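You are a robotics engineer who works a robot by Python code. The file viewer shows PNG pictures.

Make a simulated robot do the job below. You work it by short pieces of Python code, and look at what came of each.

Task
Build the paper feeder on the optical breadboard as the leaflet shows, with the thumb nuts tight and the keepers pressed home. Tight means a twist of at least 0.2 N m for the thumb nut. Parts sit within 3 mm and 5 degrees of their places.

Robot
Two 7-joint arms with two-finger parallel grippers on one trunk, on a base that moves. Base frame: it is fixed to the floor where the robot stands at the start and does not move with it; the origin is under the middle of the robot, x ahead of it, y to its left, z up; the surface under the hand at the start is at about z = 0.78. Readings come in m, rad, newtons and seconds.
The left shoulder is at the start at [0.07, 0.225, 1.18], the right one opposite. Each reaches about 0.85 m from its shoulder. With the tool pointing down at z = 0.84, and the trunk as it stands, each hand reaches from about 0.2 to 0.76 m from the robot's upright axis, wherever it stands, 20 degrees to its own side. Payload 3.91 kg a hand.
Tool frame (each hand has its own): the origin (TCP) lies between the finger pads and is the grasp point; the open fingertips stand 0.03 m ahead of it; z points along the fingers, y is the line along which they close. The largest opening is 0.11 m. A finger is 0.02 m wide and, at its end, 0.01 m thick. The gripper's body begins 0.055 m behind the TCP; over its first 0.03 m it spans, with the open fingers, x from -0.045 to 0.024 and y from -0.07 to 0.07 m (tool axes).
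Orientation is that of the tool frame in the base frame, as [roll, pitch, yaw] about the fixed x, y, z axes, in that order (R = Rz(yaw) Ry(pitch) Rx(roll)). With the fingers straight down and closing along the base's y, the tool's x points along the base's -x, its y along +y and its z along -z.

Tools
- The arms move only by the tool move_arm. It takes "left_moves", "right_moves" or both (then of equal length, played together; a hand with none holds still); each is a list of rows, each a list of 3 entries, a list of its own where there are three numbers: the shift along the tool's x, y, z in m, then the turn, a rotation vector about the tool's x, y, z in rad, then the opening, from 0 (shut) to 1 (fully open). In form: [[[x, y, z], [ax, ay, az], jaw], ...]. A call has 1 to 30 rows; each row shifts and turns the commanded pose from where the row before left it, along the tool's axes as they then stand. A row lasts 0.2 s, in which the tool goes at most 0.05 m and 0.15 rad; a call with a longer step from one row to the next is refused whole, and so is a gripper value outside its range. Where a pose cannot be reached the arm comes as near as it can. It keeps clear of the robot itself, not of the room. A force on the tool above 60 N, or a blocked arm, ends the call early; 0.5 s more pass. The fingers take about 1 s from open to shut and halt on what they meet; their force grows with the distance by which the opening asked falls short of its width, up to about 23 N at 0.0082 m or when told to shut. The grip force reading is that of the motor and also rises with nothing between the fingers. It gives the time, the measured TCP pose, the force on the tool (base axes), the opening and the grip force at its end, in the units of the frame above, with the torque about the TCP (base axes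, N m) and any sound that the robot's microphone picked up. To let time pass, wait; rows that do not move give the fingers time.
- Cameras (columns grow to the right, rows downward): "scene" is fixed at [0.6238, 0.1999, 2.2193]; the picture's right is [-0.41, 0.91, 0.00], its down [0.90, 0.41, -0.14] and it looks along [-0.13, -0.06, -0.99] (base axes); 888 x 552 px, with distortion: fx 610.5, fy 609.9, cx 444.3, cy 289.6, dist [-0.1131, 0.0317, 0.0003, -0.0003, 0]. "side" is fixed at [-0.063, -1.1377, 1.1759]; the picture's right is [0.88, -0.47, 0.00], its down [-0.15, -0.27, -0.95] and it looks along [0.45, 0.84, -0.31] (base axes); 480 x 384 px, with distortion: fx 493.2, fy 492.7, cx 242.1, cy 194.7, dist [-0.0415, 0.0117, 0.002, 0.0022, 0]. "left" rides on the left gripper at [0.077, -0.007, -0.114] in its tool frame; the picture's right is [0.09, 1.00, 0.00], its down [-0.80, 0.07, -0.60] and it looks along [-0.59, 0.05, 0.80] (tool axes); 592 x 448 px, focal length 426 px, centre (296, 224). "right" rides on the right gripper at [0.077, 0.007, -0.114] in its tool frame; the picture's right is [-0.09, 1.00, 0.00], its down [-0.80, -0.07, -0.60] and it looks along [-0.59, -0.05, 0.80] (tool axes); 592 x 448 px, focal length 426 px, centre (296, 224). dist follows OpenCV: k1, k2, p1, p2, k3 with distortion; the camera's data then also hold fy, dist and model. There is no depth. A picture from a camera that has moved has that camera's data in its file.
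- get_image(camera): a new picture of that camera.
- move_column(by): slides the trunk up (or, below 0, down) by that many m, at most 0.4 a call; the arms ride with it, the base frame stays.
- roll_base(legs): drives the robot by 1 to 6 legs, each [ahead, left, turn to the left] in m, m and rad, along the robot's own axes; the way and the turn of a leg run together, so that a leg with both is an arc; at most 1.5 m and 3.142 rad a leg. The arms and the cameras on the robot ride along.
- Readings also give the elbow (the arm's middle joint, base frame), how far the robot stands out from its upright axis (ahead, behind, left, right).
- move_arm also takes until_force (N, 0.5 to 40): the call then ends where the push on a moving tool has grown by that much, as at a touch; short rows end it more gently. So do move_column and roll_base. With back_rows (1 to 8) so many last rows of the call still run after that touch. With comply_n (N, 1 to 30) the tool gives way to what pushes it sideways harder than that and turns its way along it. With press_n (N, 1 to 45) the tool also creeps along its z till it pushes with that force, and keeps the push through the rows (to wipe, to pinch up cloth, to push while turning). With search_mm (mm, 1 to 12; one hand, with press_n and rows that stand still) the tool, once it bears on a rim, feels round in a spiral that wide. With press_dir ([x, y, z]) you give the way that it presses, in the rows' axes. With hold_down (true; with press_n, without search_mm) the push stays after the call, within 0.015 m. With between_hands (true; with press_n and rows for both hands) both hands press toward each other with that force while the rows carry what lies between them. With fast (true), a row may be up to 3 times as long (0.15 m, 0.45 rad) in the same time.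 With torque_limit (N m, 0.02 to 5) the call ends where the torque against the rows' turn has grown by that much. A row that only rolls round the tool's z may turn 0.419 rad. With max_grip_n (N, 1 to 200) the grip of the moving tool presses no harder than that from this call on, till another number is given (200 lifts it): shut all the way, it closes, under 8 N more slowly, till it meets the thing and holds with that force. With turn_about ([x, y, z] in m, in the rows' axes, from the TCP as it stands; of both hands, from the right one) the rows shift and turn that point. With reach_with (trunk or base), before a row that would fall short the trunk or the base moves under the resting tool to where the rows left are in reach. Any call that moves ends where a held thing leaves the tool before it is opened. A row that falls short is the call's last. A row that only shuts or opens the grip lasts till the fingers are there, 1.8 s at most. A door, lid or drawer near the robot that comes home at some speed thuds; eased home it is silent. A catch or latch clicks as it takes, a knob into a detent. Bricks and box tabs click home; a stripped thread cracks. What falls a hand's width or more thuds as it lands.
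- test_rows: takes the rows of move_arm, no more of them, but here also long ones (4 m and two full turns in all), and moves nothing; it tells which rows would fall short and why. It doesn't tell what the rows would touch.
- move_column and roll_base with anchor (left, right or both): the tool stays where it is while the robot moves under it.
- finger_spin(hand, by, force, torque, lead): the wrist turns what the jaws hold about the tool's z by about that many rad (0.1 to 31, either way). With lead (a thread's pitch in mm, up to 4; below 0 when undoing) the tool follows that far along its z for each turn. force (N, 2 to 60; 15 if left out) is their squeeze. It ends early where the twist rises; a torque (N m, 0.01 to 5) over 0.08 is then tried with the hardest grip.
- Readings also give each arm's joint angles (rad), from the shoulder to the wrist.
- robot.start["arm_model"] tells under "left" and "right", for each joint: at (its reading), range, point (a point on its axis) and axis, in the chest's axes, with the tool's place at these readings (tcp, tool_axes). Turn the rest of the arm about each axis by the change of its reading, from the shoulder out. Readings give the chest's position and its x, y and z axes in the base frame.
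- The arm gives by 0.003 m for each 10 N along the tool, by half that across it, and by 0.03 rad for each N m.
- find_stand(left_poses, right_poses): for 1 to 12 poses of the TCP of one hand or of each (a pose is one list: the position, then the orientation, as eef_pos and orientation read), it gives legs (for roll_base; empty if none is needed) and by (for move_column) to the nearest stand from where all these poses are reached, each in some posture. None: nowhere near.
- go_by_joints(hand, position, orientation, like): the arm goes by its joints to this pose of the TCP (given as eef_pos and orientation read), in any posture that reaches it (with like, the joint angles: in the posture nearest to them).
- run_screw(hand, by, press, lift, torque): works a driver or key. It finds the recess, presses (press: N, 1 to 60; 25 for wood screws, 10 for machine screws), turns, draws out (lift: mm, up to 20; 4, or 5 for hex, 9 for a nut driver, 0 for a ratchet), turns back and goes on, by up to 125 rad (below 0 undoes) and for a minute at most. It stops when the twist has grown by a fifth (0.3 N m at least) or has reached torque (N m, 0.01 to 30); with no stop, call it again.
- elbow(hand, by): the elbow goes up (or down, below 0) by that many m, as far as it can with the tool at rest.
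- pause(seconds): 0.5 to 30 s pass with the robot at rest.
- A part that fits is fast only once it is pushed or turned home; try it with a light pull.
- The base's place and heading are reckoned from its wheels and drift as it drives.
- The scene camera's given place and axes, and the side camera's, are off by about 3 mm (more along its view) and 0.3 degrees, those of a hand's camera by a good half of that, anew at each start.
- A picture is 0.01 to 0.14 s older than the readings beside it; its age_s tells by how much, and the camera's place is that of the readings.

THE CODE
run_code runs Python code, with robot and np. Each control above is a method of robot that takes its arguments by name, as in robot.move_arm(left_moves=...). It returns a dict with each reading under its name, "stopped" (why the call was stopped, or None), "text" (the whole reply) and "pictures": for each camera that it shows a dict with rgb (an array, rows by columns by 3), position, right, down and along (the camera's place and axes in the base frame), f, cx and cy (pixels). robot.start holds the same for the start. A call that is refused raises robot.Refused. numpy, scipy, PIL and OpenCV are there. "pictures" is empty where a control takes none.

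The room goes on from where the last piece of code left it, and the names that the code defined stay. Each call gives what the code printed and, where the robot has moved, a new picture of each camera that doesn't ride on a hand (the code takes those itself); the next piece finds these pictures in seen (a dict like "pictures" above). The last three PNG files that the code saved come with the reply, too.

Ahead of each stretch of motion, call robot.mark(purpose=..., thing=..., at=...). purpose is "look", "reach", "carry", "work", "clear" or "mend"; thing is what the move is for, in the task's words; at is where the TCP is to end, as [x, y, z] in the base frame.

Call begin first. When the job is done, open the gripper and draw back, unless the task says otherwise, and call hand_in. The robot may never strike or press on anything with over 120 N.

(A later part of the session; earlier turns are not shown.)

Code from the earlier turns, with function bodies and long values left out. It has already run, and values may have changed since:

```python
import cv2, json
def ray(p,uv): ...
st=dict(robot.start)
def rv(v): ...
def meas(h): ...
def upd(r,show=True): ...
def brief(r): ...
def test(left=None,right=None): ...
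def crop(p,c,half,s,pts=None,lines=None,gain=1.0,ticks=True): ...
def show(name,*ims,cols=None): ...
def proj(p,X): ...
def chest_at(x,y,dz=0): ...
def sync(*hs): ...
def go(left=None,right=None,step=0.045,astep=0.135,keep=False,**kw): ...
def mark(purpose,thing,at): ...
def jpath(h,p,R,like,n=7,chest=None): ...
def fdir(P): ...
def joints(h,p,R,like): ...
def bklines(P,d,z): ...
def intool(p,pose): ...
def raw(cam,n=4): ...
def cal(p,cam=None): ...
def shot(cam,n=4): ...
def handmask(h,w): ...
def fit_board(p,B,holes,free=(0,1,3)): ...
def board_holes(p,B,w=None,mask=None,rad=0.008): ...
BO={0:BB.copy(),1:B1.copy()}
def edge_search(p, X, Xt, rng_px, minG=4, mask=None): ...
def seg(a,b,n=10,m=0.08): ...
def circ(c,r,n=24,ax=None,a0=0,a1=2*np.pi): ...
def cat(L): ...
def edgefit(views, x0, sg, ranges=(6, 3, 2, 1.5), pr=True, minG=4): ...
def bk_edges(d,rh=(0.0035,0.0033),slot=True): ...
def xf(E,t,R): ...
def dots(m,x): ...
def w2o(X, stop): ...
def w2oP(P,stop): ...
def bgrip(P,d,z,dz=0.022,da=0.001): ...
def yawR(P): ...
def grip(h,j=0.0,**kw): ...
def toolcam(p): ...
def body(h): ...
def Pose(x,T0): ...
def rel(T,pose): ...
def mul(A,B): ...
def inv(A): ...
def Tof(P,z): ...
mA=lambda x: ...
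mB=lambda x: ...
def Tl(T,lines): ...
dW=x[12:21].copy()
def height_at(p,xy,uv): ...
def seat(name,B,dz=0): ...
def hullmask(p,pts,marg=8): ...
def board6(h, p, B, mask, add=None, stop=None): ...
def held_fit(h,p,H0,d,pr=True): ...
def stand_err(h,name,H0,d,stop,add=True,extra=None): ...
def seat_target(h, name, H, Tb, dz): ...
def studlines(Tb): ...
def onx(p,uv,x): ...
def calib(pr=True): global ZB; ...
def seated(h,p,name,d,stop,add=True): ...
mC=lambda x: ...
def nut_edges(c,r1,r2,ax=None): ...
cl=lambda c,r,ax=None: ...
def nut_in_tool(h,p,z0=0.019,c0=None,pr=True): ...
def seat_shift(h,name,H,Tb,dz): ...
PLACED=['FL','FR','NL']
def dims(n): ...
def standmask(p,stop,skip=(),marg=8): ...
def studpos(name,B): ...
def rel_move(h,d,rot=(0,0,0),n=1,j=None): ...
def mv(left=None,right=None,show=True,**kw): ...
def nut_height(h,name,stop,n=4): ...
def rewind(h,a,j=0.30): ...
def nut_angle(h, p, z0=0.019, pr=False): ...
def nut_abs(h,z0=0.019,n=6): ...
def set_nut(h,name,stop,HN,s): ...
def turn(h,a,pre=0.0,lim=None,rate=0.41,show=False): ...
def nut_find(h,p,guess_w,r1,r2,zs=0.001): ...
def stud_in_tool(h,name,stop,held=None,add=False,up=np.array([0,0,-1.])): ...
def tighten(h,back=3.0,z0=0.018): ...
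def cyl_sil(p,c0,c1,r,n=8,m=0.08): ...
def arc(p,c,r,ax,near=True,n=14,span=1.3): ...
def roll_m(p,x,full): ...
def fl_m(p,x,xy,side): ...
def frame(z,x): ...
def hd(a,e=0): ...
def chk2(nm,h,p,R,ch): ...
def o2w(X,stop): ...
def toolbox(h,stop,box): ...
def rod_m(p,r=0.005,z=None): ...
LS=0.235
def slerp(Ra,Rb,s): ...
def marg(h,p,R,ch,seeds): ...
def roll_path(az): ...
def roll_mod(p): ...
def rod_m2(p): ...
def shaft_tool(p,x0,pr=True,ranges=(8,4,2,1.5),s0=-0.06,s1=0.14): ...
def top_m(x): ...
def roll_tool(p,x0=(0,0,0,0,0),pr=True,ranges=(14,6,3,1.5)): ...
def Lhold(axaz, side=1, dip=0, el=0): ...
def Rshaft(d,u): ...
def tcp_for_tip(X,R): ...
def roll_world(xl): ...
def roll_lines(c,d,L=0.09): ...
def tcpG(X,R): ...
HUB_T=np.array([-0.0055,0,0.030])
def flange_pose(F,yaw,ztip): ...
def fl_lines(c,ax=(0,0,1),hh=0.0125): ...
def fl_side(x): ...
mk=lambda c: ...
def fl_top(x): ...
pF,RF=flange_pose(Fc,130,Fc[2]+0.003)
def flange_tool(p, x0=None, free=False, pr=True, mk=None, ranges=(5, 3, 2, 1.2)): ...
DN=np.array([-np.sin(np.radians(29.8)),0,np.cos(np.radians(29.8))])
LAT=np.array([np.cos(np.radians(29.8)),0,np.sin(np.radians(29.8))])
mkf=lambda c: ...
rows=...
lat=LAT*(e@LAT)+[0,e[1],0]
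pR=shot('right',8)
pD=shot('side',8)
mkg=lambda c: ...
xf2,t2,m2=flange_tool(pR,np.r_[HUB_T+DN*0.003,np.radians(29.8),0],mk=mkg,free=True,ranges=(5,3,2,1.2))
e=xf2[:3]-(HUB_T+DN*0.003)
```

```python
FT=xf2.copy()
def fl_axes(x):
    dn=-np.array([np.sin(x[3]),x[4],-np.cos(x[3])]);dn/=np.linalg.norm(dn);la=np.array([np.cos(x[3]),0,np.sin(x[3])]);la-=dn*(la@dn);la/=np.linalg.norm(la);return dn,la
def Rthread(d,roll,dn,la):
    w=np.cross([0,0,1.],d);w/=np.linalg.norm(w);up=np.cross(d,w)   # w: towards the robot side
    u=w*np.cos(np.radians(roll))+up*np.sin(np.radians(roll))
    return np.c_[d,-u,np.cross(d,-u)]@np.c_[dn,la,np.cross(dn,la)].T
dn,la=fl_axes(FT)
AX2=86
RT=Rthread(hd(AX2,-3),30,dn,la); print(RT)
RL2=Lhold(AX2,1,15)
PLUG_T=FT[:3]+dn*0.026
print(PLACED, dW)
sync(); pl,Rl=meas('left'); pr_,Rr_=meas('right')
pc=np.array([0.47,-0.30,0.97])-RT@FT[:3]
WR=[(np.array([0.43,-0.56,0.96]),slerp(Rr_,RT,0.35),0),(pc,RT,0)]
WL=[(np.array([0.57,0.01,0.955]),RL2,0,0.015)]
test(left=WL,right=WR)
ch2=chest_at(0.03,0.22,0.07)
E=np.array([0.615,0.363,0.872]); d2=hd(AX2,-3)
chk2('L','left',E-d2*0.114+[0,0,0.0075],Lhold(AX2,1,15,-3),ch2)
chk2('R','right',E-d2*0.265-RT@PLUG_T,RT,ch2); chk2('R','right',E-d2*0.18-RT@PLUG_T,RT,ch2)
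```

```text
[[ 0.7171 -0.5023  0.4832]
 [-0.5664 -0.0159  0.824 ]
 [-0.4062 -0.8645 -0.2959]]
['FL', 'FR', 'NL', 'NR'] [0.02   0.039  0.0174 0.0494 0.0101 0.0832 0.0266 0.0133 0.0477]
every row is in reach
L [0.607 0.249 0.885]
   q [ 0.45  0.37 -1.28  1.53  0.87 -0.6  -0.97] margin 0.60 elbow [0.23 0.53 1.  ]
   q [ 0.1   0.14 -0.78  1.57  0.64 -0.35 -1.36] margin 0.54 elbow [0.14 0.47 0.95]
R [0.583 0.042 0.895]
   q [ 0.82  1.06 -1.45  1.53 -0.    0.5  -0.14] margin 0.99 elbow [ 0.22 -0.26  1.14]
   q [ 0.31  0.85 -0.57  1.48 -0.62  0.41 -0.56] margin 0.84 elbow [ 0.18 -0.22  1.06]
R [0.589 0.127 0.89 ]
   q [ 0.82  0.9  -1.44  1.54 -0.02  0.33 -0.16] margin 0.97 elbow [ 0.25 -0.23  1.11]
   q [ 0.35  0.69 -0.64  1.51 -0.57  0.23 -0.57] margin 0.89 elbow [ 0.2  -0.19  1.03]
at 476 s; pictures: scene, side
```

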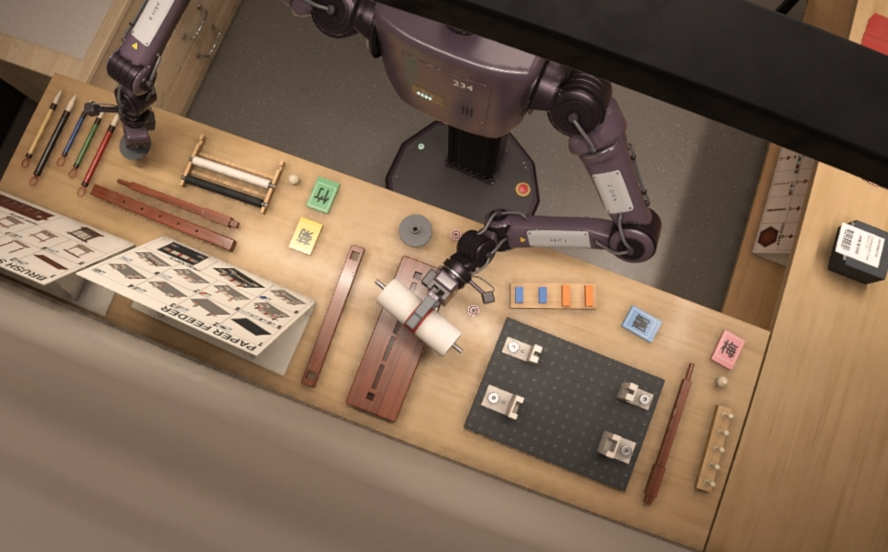

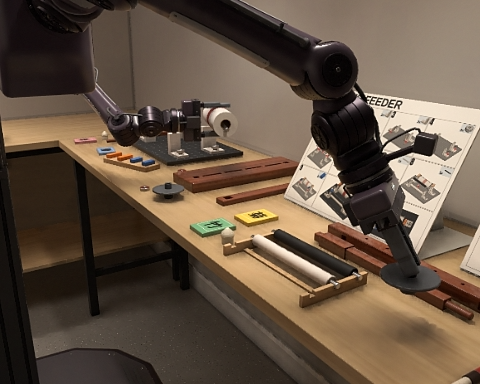

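```python
mark('carry','flange onto the shaft',E-d2*0.265-RT@PLUG_T)
r=go(left=WL,right=WR)
r=robot.roll_base(legs=[[0.0,0.23,0.0]]); sync_=upd(r,False); sync(); brief(r); print(st['robot x, y, heading'],st['chest position'])
BO[4]=BO[3].copy()
pR=shot('right',6); pL=shot('left',4); pS=shot('scene',8)
xl,t,m=roll_tool(pL); print(xl*1e3); c,d=roll_world(xl); print(c,d)
lnw=[o2w(a,4) for a in roll_lines(c,d)]
show('z.png',crop(pR,(296,140),(296,140),1.7,lines=roll_lines(c,d)),crop(pL,(296,140),(296,140),1.6),crop(pS,proj(pS,o2w(c,4)),(90,70),6,lines=lnw),cols=2)
```

```text
t=479.3 stopped=None
  left [0.5715 0.0103 0.9596] err mm [1.5 0.3 4.6] deg [0.   0.02 0.  ] F [0.2, -0.2, -4.5] M [0.01, -0.01, -0.03] w 0.0643 gf 22.7 q [ 0.62  0.42 -1.48  1.8   1.15 -0.85 -1.21]
  right [ 0.4548 -0.3301  0.9788] err mm [-3.1  0.9  1.2] deg [-0.05 -0.2   0.05] F [0.2, -0.5, -0.2] M [-0.01, -0.01, 0.03] w 0.0171 gf 22.5 q [ 1.2   1.74 -1.86  1.9   0.03  0.79 -0.12]
  > left joints allow a turn about the tool's z of: [5.236, -4.014]
  > right joints allow a turn about the tool's z of: [3.142, -2.967]
t=481.6 stopped=None
  left [0.5693 0.2406 0.9592] err mm [0. 0. 0.] deg [0. 0. 0.] F [0.2, 0.5, -4.0] M [0.06, 0.0, -0.01] w 0.0643 gf 22.9 q [ 0.62  0.41 -1.48  1.8   1.15 -0.86 -1.22]
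  right [ 0.4536 -0.0992  0.9779] err mm [0. 0. 0.] deg [0. 0. 0.] F [0.2, -0.7, 0.5] M [0.0, 0.01, 0.02] w 0.0171 gf 23.3 q [ 1.2   1.74 -1.86  1.9   0.04  0.79 -0.12]
[0.0265, 0.2246, 0.01] [0.0301, 0.2206, 1.2433]
edges [85] med |r| 0.12 px sd [0.06 0.04 0.11 1.08 2.64]
[0.1197 0.0911 0.8178 3.1343 9.5936]
[0.5701 0.2407 0.9591] [0.0768 0.997  0.0035]
at 482 s; pictures: scene, side, z.png
```

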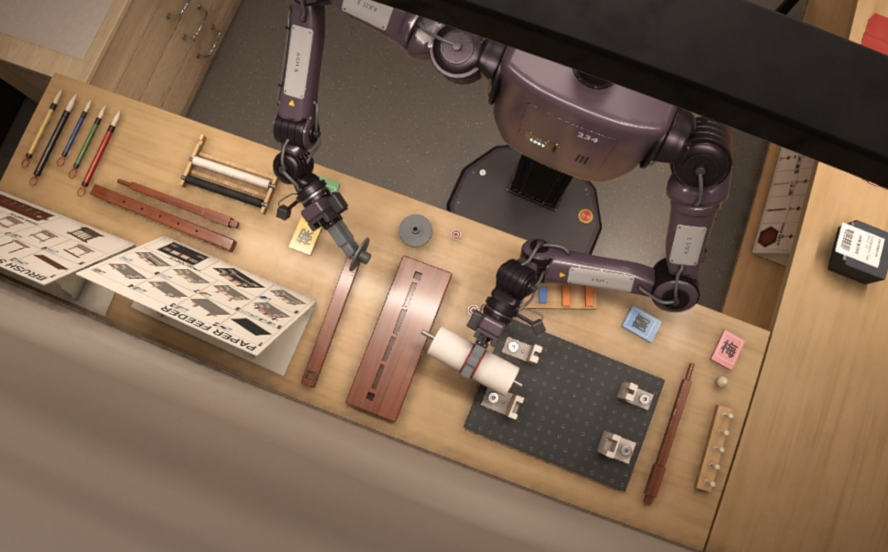

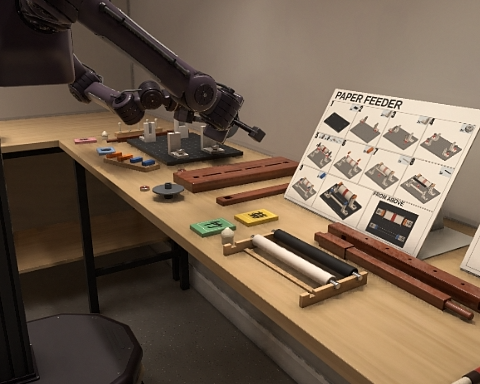

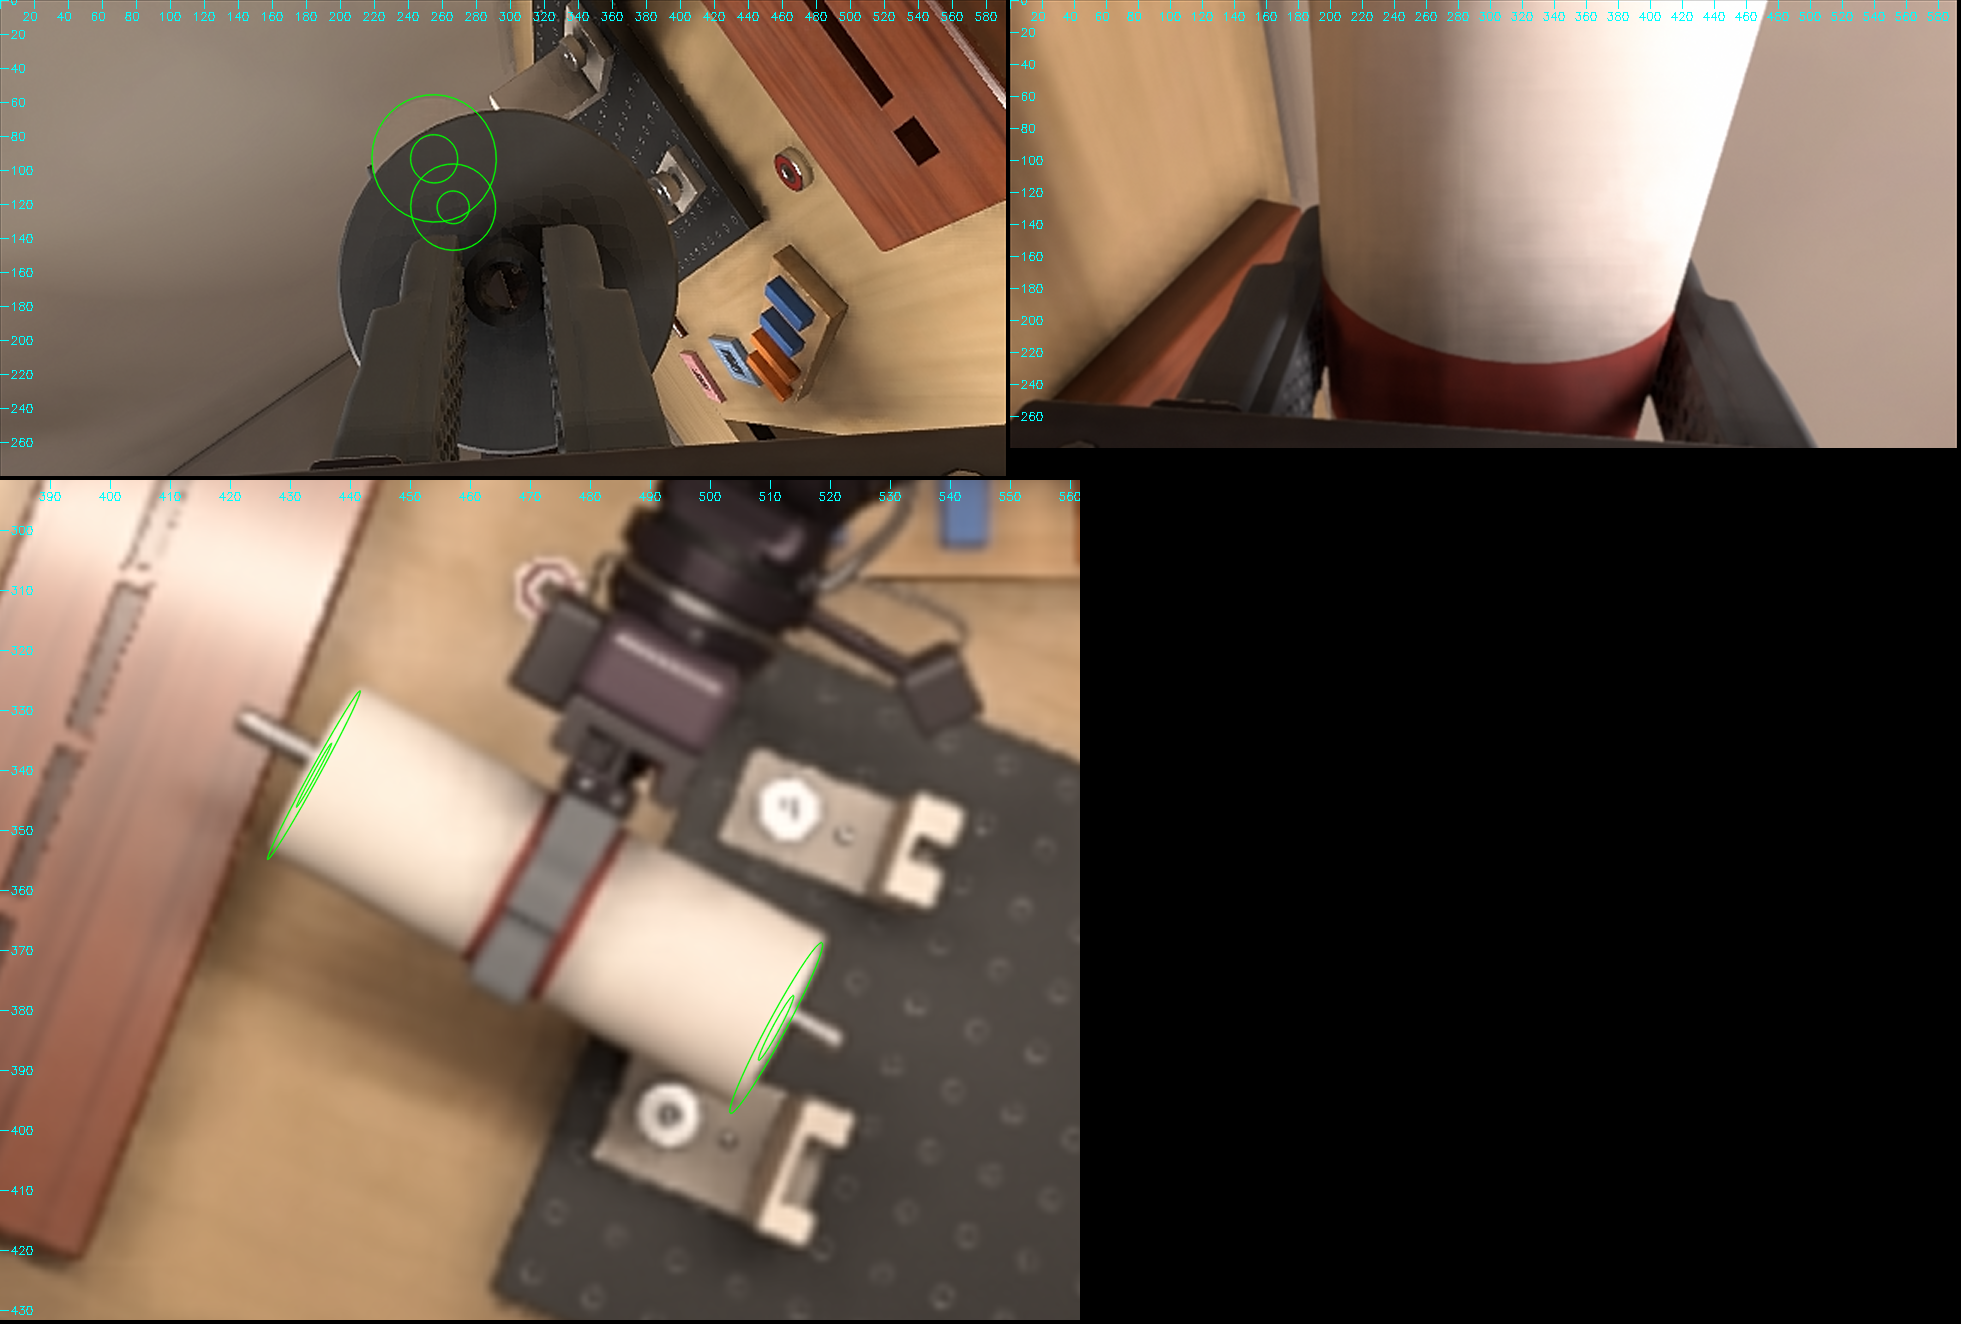

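```python
TFR=seat('FR',BO[4],0); print(TFR)
```

```text
(array([0.6189, 0.3208, 0.7981]), array([[ 0.0408,  0.9992,  0.    ],
       [-0.9992,  0.0408, -0.    ],
       [-0.    ,  0.    ,  1.    ]]))
at 482 s; pictures: none, as the robot has not moved
```

```python
E=TFR[0]+TFR[1]@np.array([-dW[1],0,0]); E[2]=0.8715; print(E)
d2=hd(AX2,-3); up2=np.array([0,0,1.])-d2*d2[2]; up2/=np.linalg.norm(up2)
def left_for(c,d,dip,xl,side=1):
    # tool pose that puts the held roll (in-hand pose xl) at centre c, axis d
    az=np.degrees(np.arctan2(d[1],d[0]));el=np.degrees(np.arcsin(d[2]))
    R=Lhold(az,side,dip,el); dt=np.array([1,xl[3],xl[4]]);dt/=np.linalg.norm(dt)
    R=R@rv(np.cross(dt,[1,0,0])); return c-R@xl[:3],R
cB=E-d2*(0.09+0.0245)+up2*0.0075
pB,RB=left_for(cB,d2,15,xl)
near=E-d2*LS
pr1=near-d2*0.028-RT@PLUG_T
sync()
WL=[(pB-d2*0.02+[0,0,0.02],RB,0,0.02),(pB-d2*0.006,RB,0,0.008)]
WR=[(pr1-d2*0.03+[-0.02,0,0.02],RT,0,0.03),(pr1-d2*0.006,RT,0,0.015)]
r=go(left=WL,right=WR)
pR=shot('right',10); pL=shot('left',4); pS=shot('scene',8); pD=shot('side',8)
xl,t,m=roll_tool(pL); print(xl*1e3); c,d=roll_world(xl); print(c,d, (c-cB)*1e3)
lnw=[o2w(a,4) for a in roll_lines(c,d)]
se=c-d*0.1205-up2*0.0075
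show('z.png',crop(pR,(298,168),(30,30),14,lines=[circ(se,0.005,30,d)[0]],gain=2),crop(pR,(296,140),(296,140),1.7),crop(pS,proj(pS,o2w(c,4)),(90,70),6,pts=[o2w(E,4)]),crop(pD,proj(pD,o2w(c,4)),(50,50),8),cols=2)
```

```text
[0.6173 0.3597 0.8715]
t=484.0 stopped=None
  left [0.6074 0.2402 0.8853] err mm [-0.7  0.2 -0.1] deg [ 0.11  0.04 -0.29] F [-0.3, 0.4, -4.2] M [0.04, 0.0, 0.01] w 0.0643 gf 23.0 q [ 0.57  0.36 -1.43  1.52  0.93 -0.68 -0.91]
  right [0.5852 0.0327 0.8933] err mm [ 0.6 -2.1 -1.3] deg [-0.02 -0.16  0.11] F [-0.1, 0.3, 0.2] M [-0.01, 0.02, 0.0] w 0.0171 gf 22.8 q [ 1.09  1.1  -1.82  1.54  0.22  0.51  0.01]
  > left joints allow a turn about the tool's z of: [4.712, -3.316]
  > right joints allow a turn about the tool's z of: [4.014, -3.316]
edges [84] med |r| 0.12 px sd [0.06 0.04 0.1  1.06 2.68]
[ 0.0503  0.0642  0.7533  4.1678 12.4553]
[0.6081 0.2402 0.8852] [ 0.0777  0.9957 -0.0502] [-1.1718 -5.8334  0.1814]
at 484 s; pictures: scene, side, z.png
```

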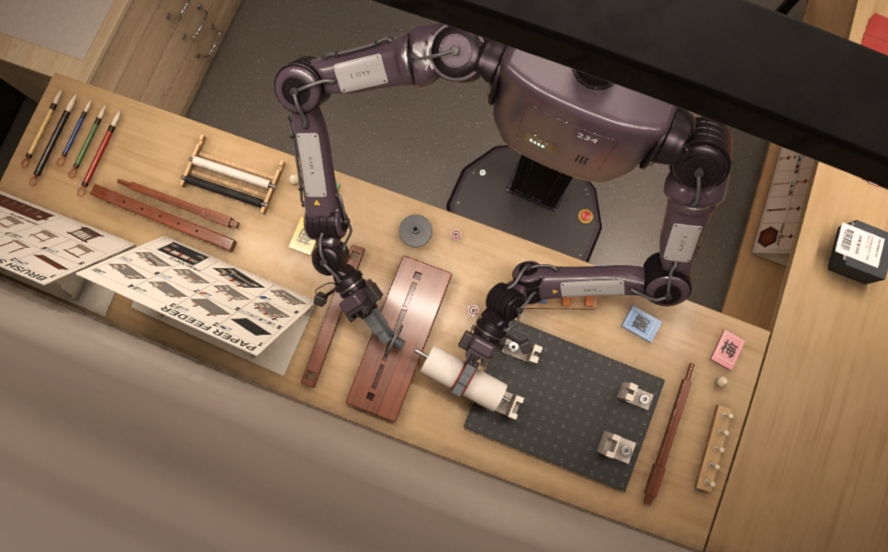

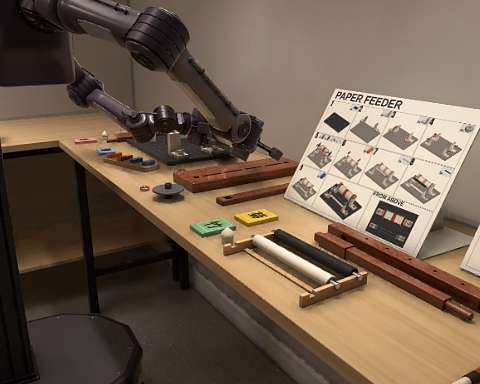

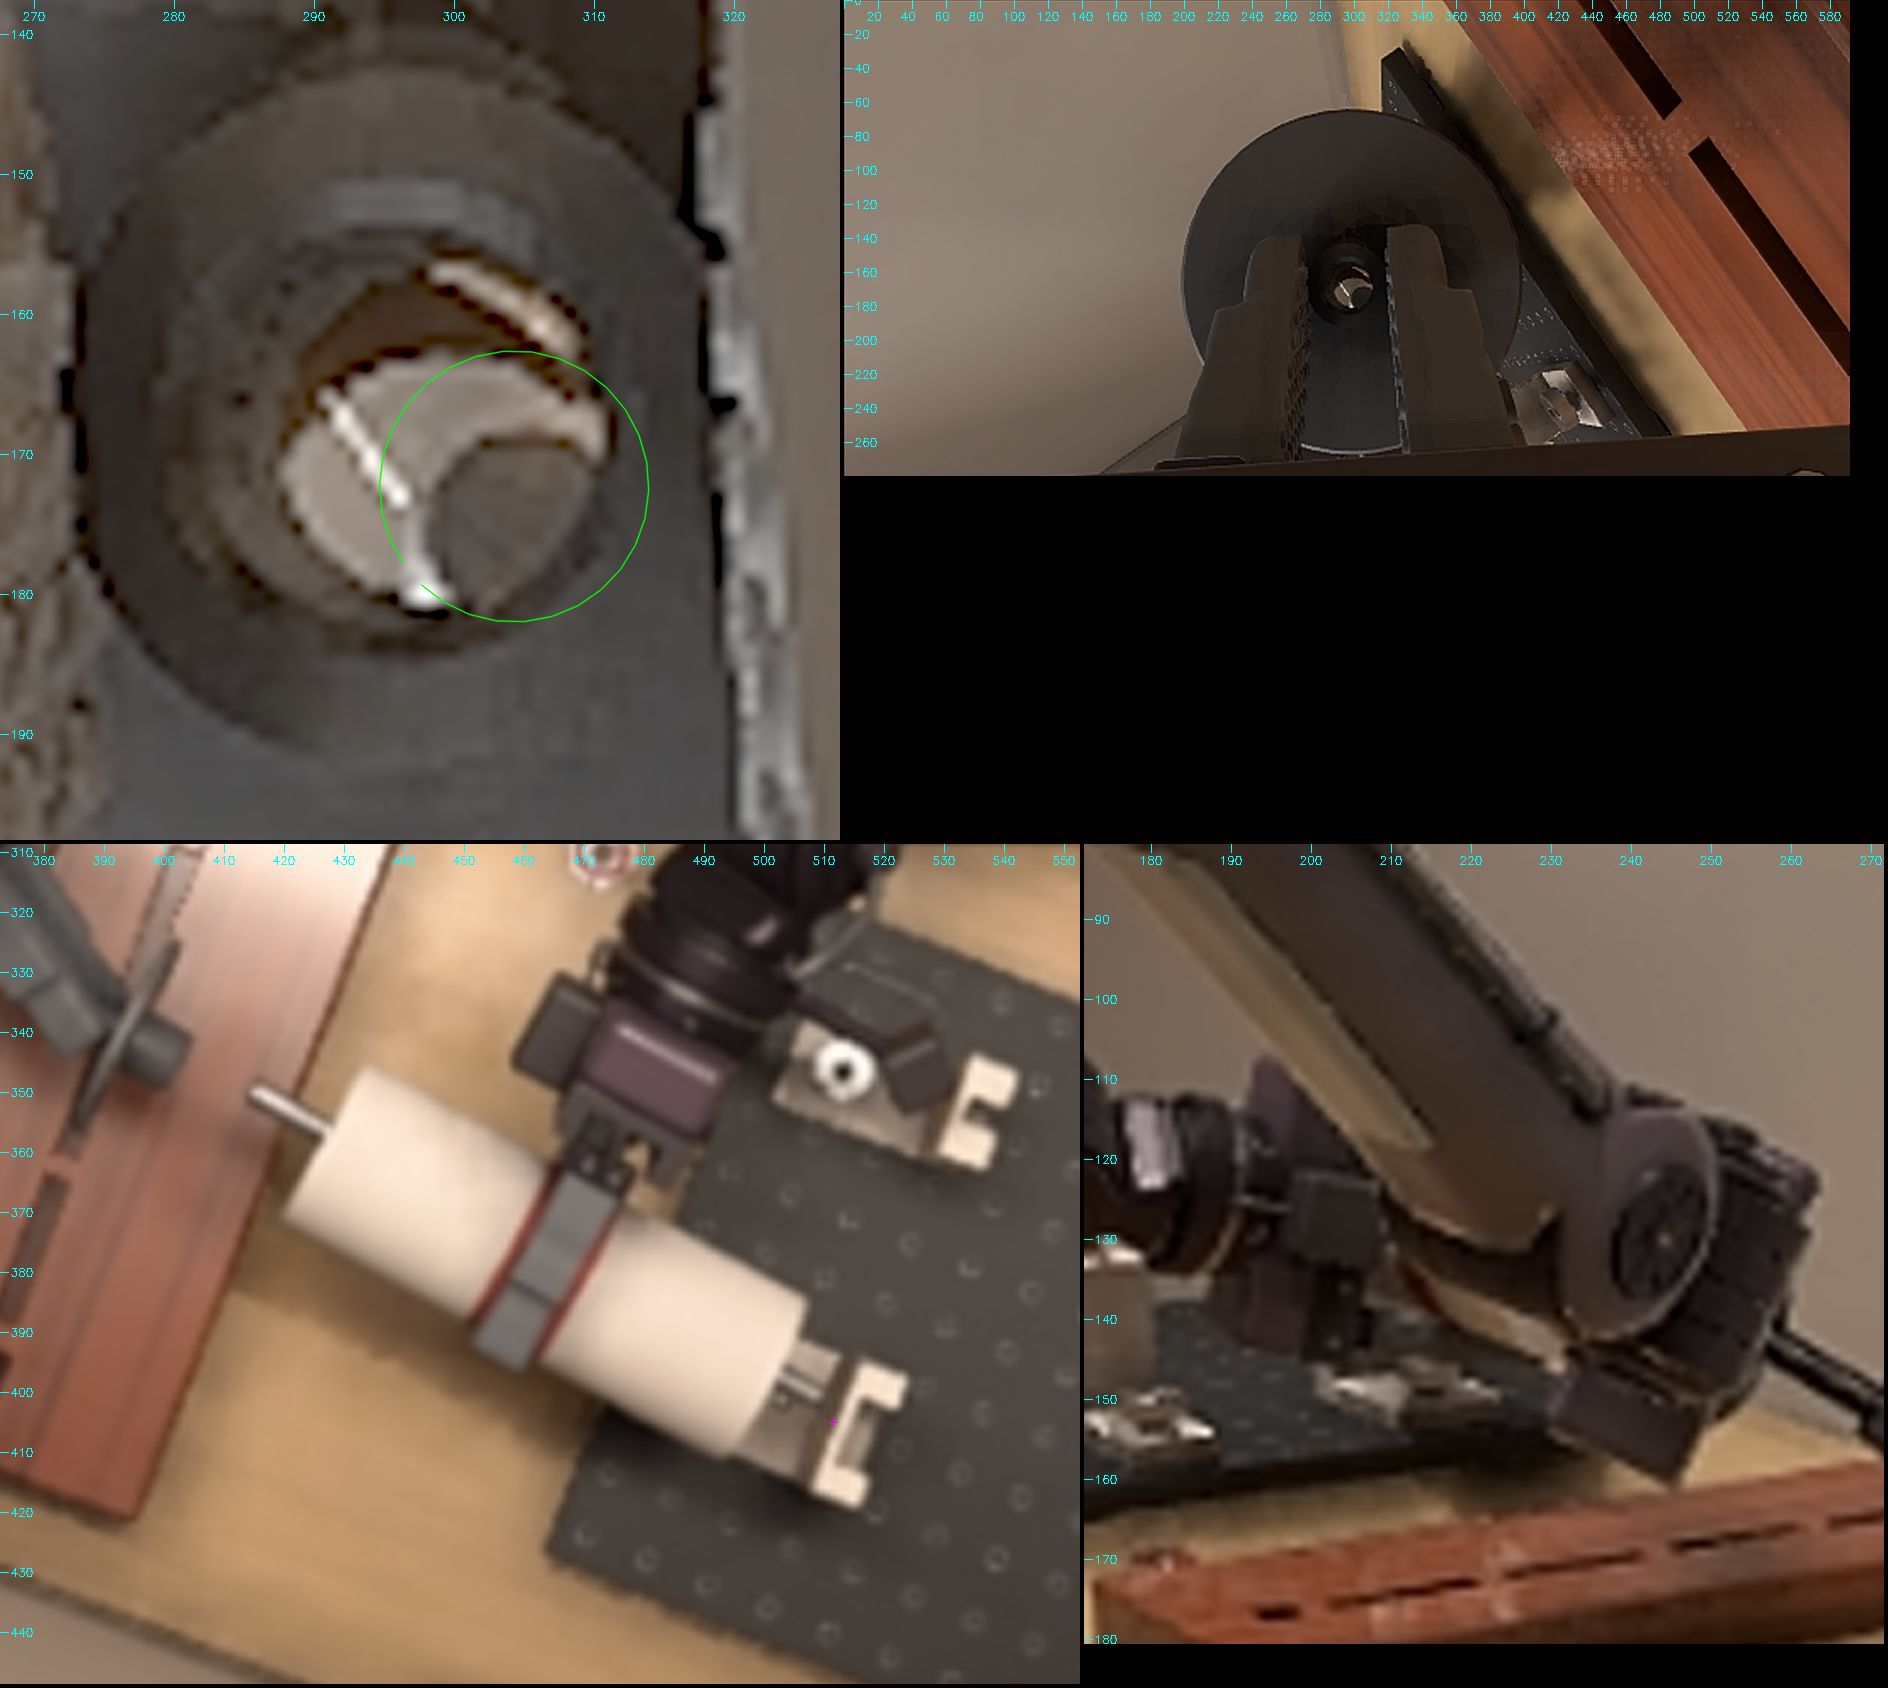

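```python
def end_fit(p,FT,s,x0,r=0.005,ranges=(3,2,1.2),pr=True,plug=0.026,rb=0.00522):
    t=toolcam(p['raw']); dn,la=fl_axes(FT); yy=np.cross(dn,la); tipc=FT[:3]+dn*plug
    poly=proj(t,circ(tipc-dn*0.001,rb,40,dn)[0]).astype(np.float32)
    mk=lambda c: cv2.pointPolygonTest(poly,(float(c[0]),float(c[1])),True)>1.3
    m=lambda x: circ(tipc+dn*s+la*x[0]+yy*x[1],r,48,dn)
    x=edgefit([(t,m,mk)],x0,[0.002,0.002],ranges=ranges,pr=pr,minG=3)
    return x,t,m,poly
def pix_off(p,FT,s,uv,plug=0.026):
    t=toolcam(p['raw']); dn,la=fl_axes(FT); yy=np.cross(dn,la); c0=FT[:3]+dn*(plug+s); o,v=ray(t,uv); X=o+v*((c0-o)@dn)/(v@dn); return np.array([(X-c0)@la,(X-c0)@yy])
mkd=lambda c: body('right')(c) and (c[1]<126)
x0=pix_off(pR,FT,0.030,(299.5,172.3)); print(x0*1e3)
xe,t2,m2,poly=end_fit(pR,FT,0.030,x0); print(xe*1e3)
im1=crop(t2,(298,168),(22,22),18,pts=list(m2(xe)[0]),gain=2)
dn,la=fl_axes(FT); yy=np.cross(dn,la)
pl,Rl=meas('left')
r=mv(left=rel_move('left',Rl.T@(d*0.008+[0.001,0,0]),n=3),right=rel_move('right',dn*0.018+la*xe[0]+yy*xe[1],n=3))
pR=shot('right',10); pS=shot('scene',8)
x0=np.zeros(2)
show('z.png',im1,crop(toolcam(pR['raw']),(298,168),(22,22),18,lines=[m2(x0)[0]],gain=2),crop(pS,(455,375),(75,50),8,pts=[o2w(E,4)]),cols=2)
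```

```text
[-1.5183 -0.9497]
edges [21] med |r| 0.28 px sd [0.09 0.09]
[-1.6022 -0.9259]
t=485.3 stopped=None
  left [0.609  0.2481 0.8857] err mm [-0.  -0.1  0.8] deg [0. 0. 0.] F [0.0, -0.5, -3.5] M [0.0, -0.01, 0.01] w 0.0643 gf 22.9 q [ 0.56  0.38 -1.42  1.53  0.92 -0.68 -0.9 ]
  right [0.5858 0.054  0.8959] err mm [0.3 3.2 1.9] deg [-0.07 -0.09 -0.06] F [0.3, 0.9, 0.4] M [-0.01, 0.0, 0.02] w 0.0171 gf 23.0 q [ 1.12  1.07 -1.86  1.57  0.23  0.46  0.02]
  > left joints allow a turn about the tool's z of: [4.538, -3.316]
  > right joints allow a turn about the tool's z of: [4.014, -3.316]
at 485 s; pictures: scene, side, z.png
```

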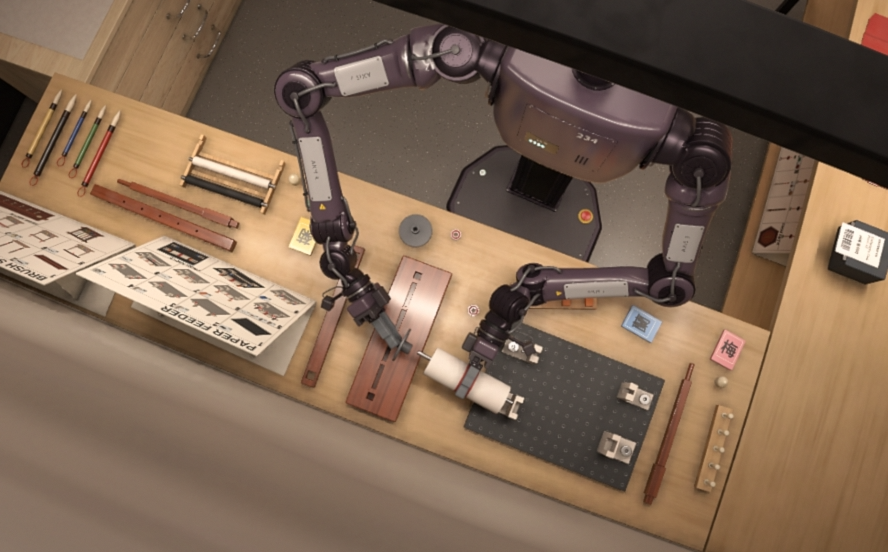

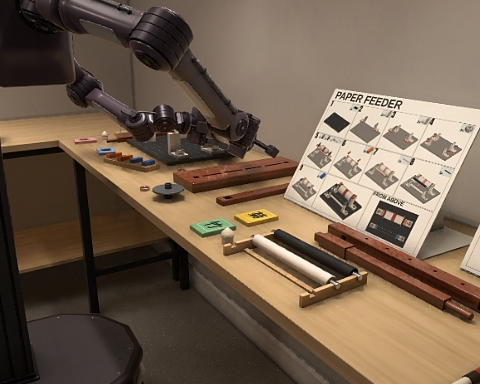

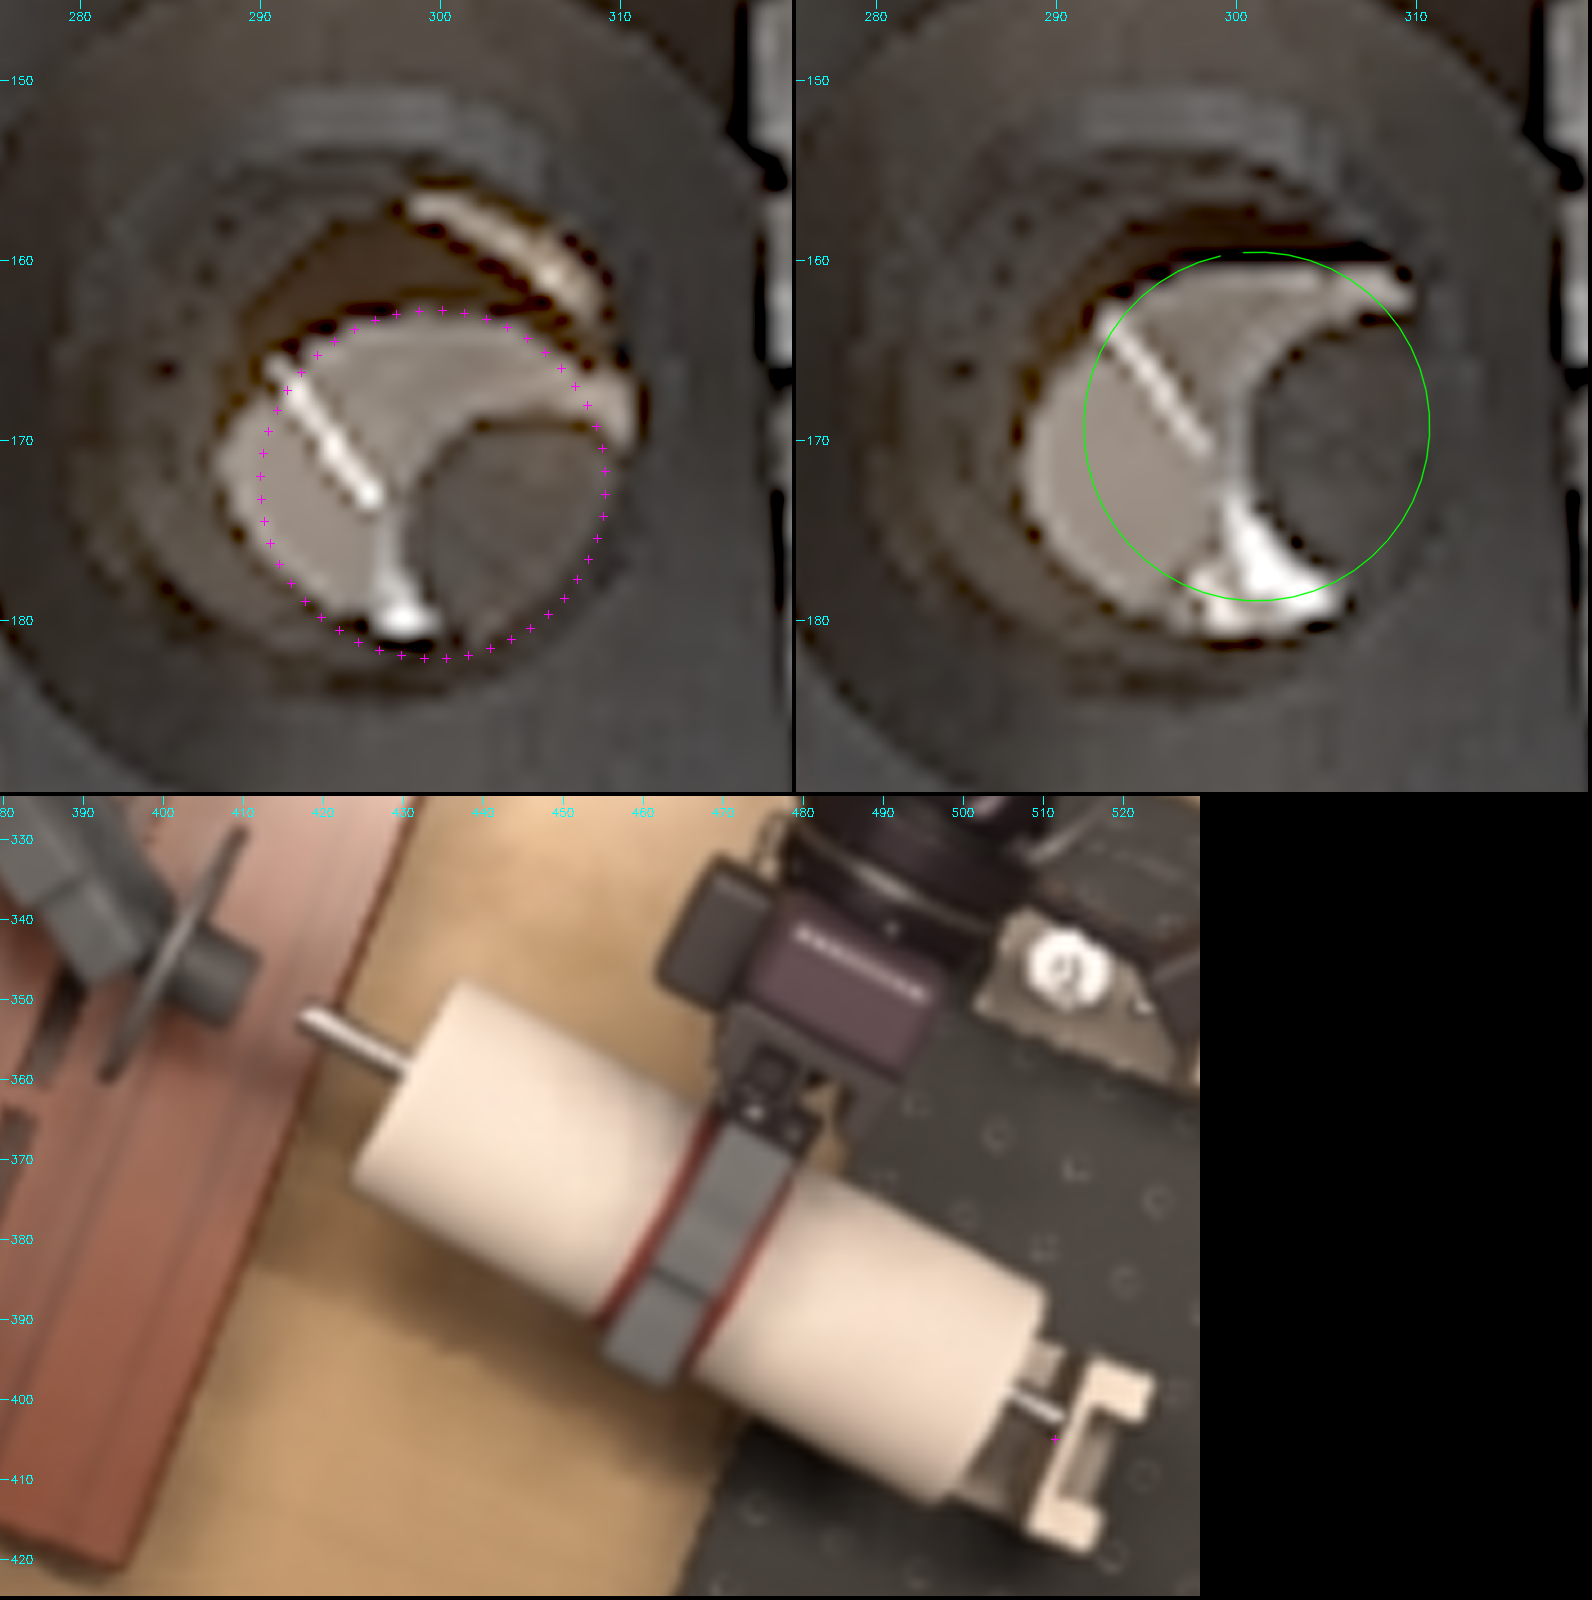

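```python
x0=pix_off(pR,FT,0.019,(308,170)); print(x0*1e3)
xe,t2,m2,poly=end_fit(pR,FT,0.019,x0,r=0.00375,ranges=(2,1.2)); print(xe*1e3)
im1=crop(t2,(298,168),(22,22),18,pts=list(m2(xe)[0]),gain=2)
r=mv(right=rel_move('right',dn*0.011+la*xe[0]+yy*xe[1],n=3))
pR=shot('right',10); pS=shot('scene',8)
xe,t2,m2,poly=end_fit(pR,FT,0.008,np.zeros(2),r=0.00375,ranges=(4,2,1.2)); print(xe*1e3)
show('z.png',im1,crop(t2,(298,168),(22,22),18,pts=list(m2(xe)[0]),lines=[m2(np.zeros(2))[0]],gain=2),crop(pS,(455,375),(75,50),8),cols=2)
```

```text
[-0.7526  3.67  ]
edges [21] med |r| 0.09 px sd [0.07 0.06]
[-0.9995  3.5625]
t=486.4 stopped=None
  left [0.6091 0.2482 0.8856] err mm [ 0.1  0.1 -0.1] deg [0. 0. 0.] F [-0.1, 0.1, -5.5] M [-0.01, 0.02, -0.01] w 0.0643 gf 23.1 q [ 0.56  0.38 -1.42  1.53  0.92 -0.68 -0.9 ]
  right [0.5825 0.0631 0.8921] err mm [-1.4 -1.9 -0.6] deg [0. 0. 0.] F [0.5, -0.6, -0.5] M [-0.02, -0.04, 0.0] w 0.0171 gf 23.0 q [ 1.11  1.06 -1.85  1.58  0.23  0.44  0.02]
  > right joints allow a turn about the tool's z of: [4.014, -3.316]
edges [48] med |r| 0.21 px sd [0.06 0.05]
[ 0.8028 -0.5165]
at 486 s; pictures: scene, side, z.png
```

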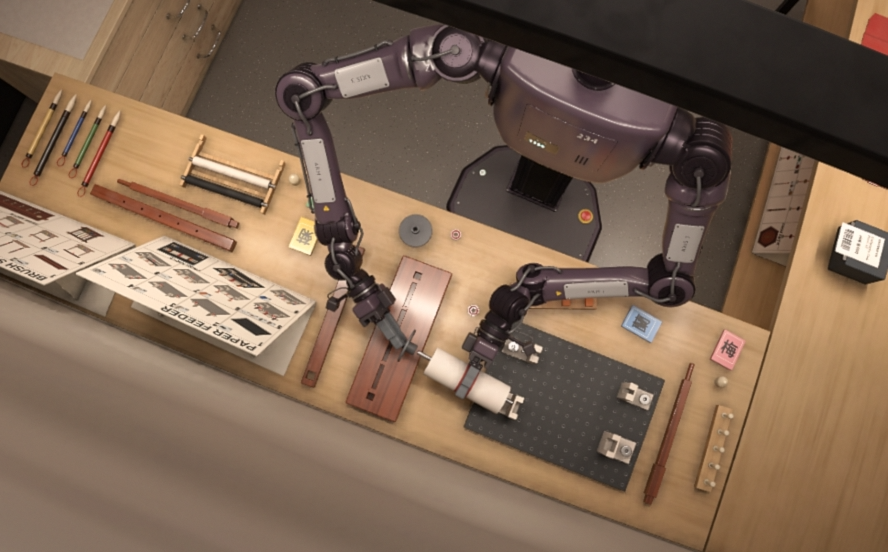

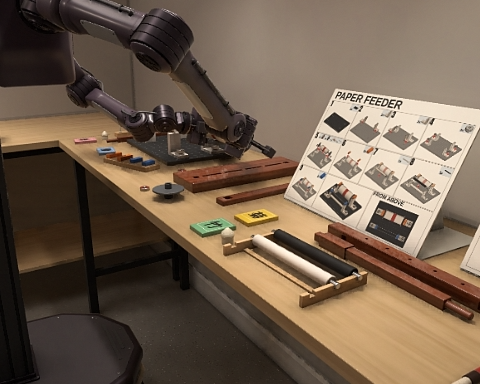

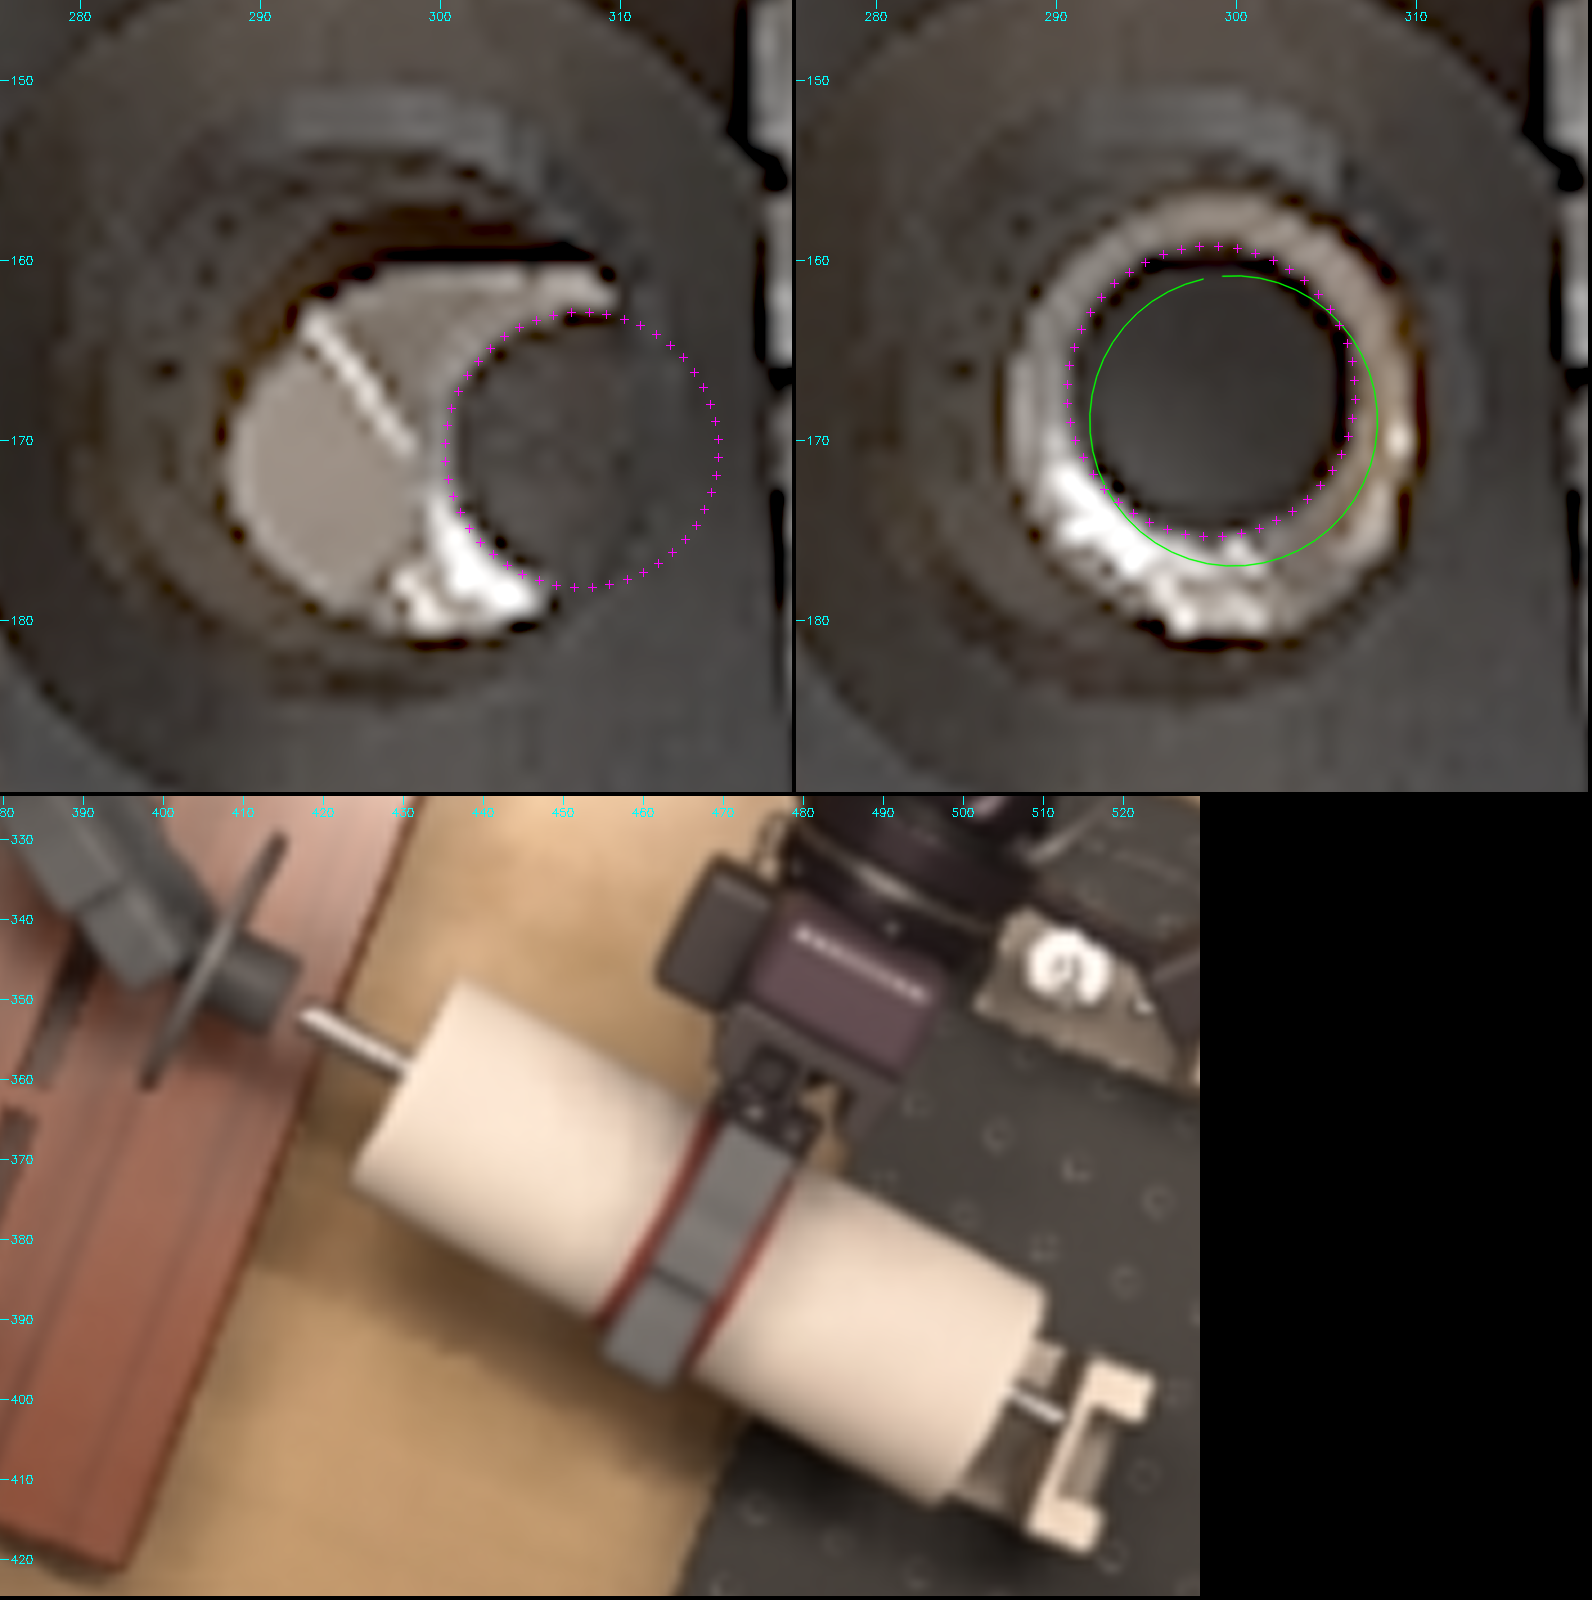

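```python
r=mv(right=rel_move('right',dn*0.003+la*xe[0]+yy*xe[1],n=1)+rel_move('right',dn*0.0205,n=5),until_force=4)
pR=shot('right',10); pS=shot('scene',8)
t2=toolcam(pR['raw'])
show('z.png',crop(t2,(298,168),(22,22),18,gain=2),crop(pS,(455,375),(75,50),8),cols=2)
```

```text
t=488.1 stopped=None
  left [0.6091 0.2482 0.8856] err mm [0. 0. 0.] deg [0. 0. 0.] F [0.3, -0.8, -3.7] M [0.04, -0.01, -0.01] w 0.0643 gf 22.8 q [ 0.56  0.38 -1.42  1.53  0.92 -0.68 -0.9 ]
  right [0.586  0.0859 0.8908] err mm [ 0.9 -0.5 -0.1] deg [ 0.04  0.04 -0.06] F [-0.5, 0.8, -0.7] M [0.01, -0.01, 0.0] w 0.0171 gf 22.7 q [ 1.1   1.01 -1.84  1.58  0.23  0.39  0.01]
  > right joints allow a turn about the tool's z of: [4.014, -3.316]
at 488 s; pictures: scene, side, z.png
```

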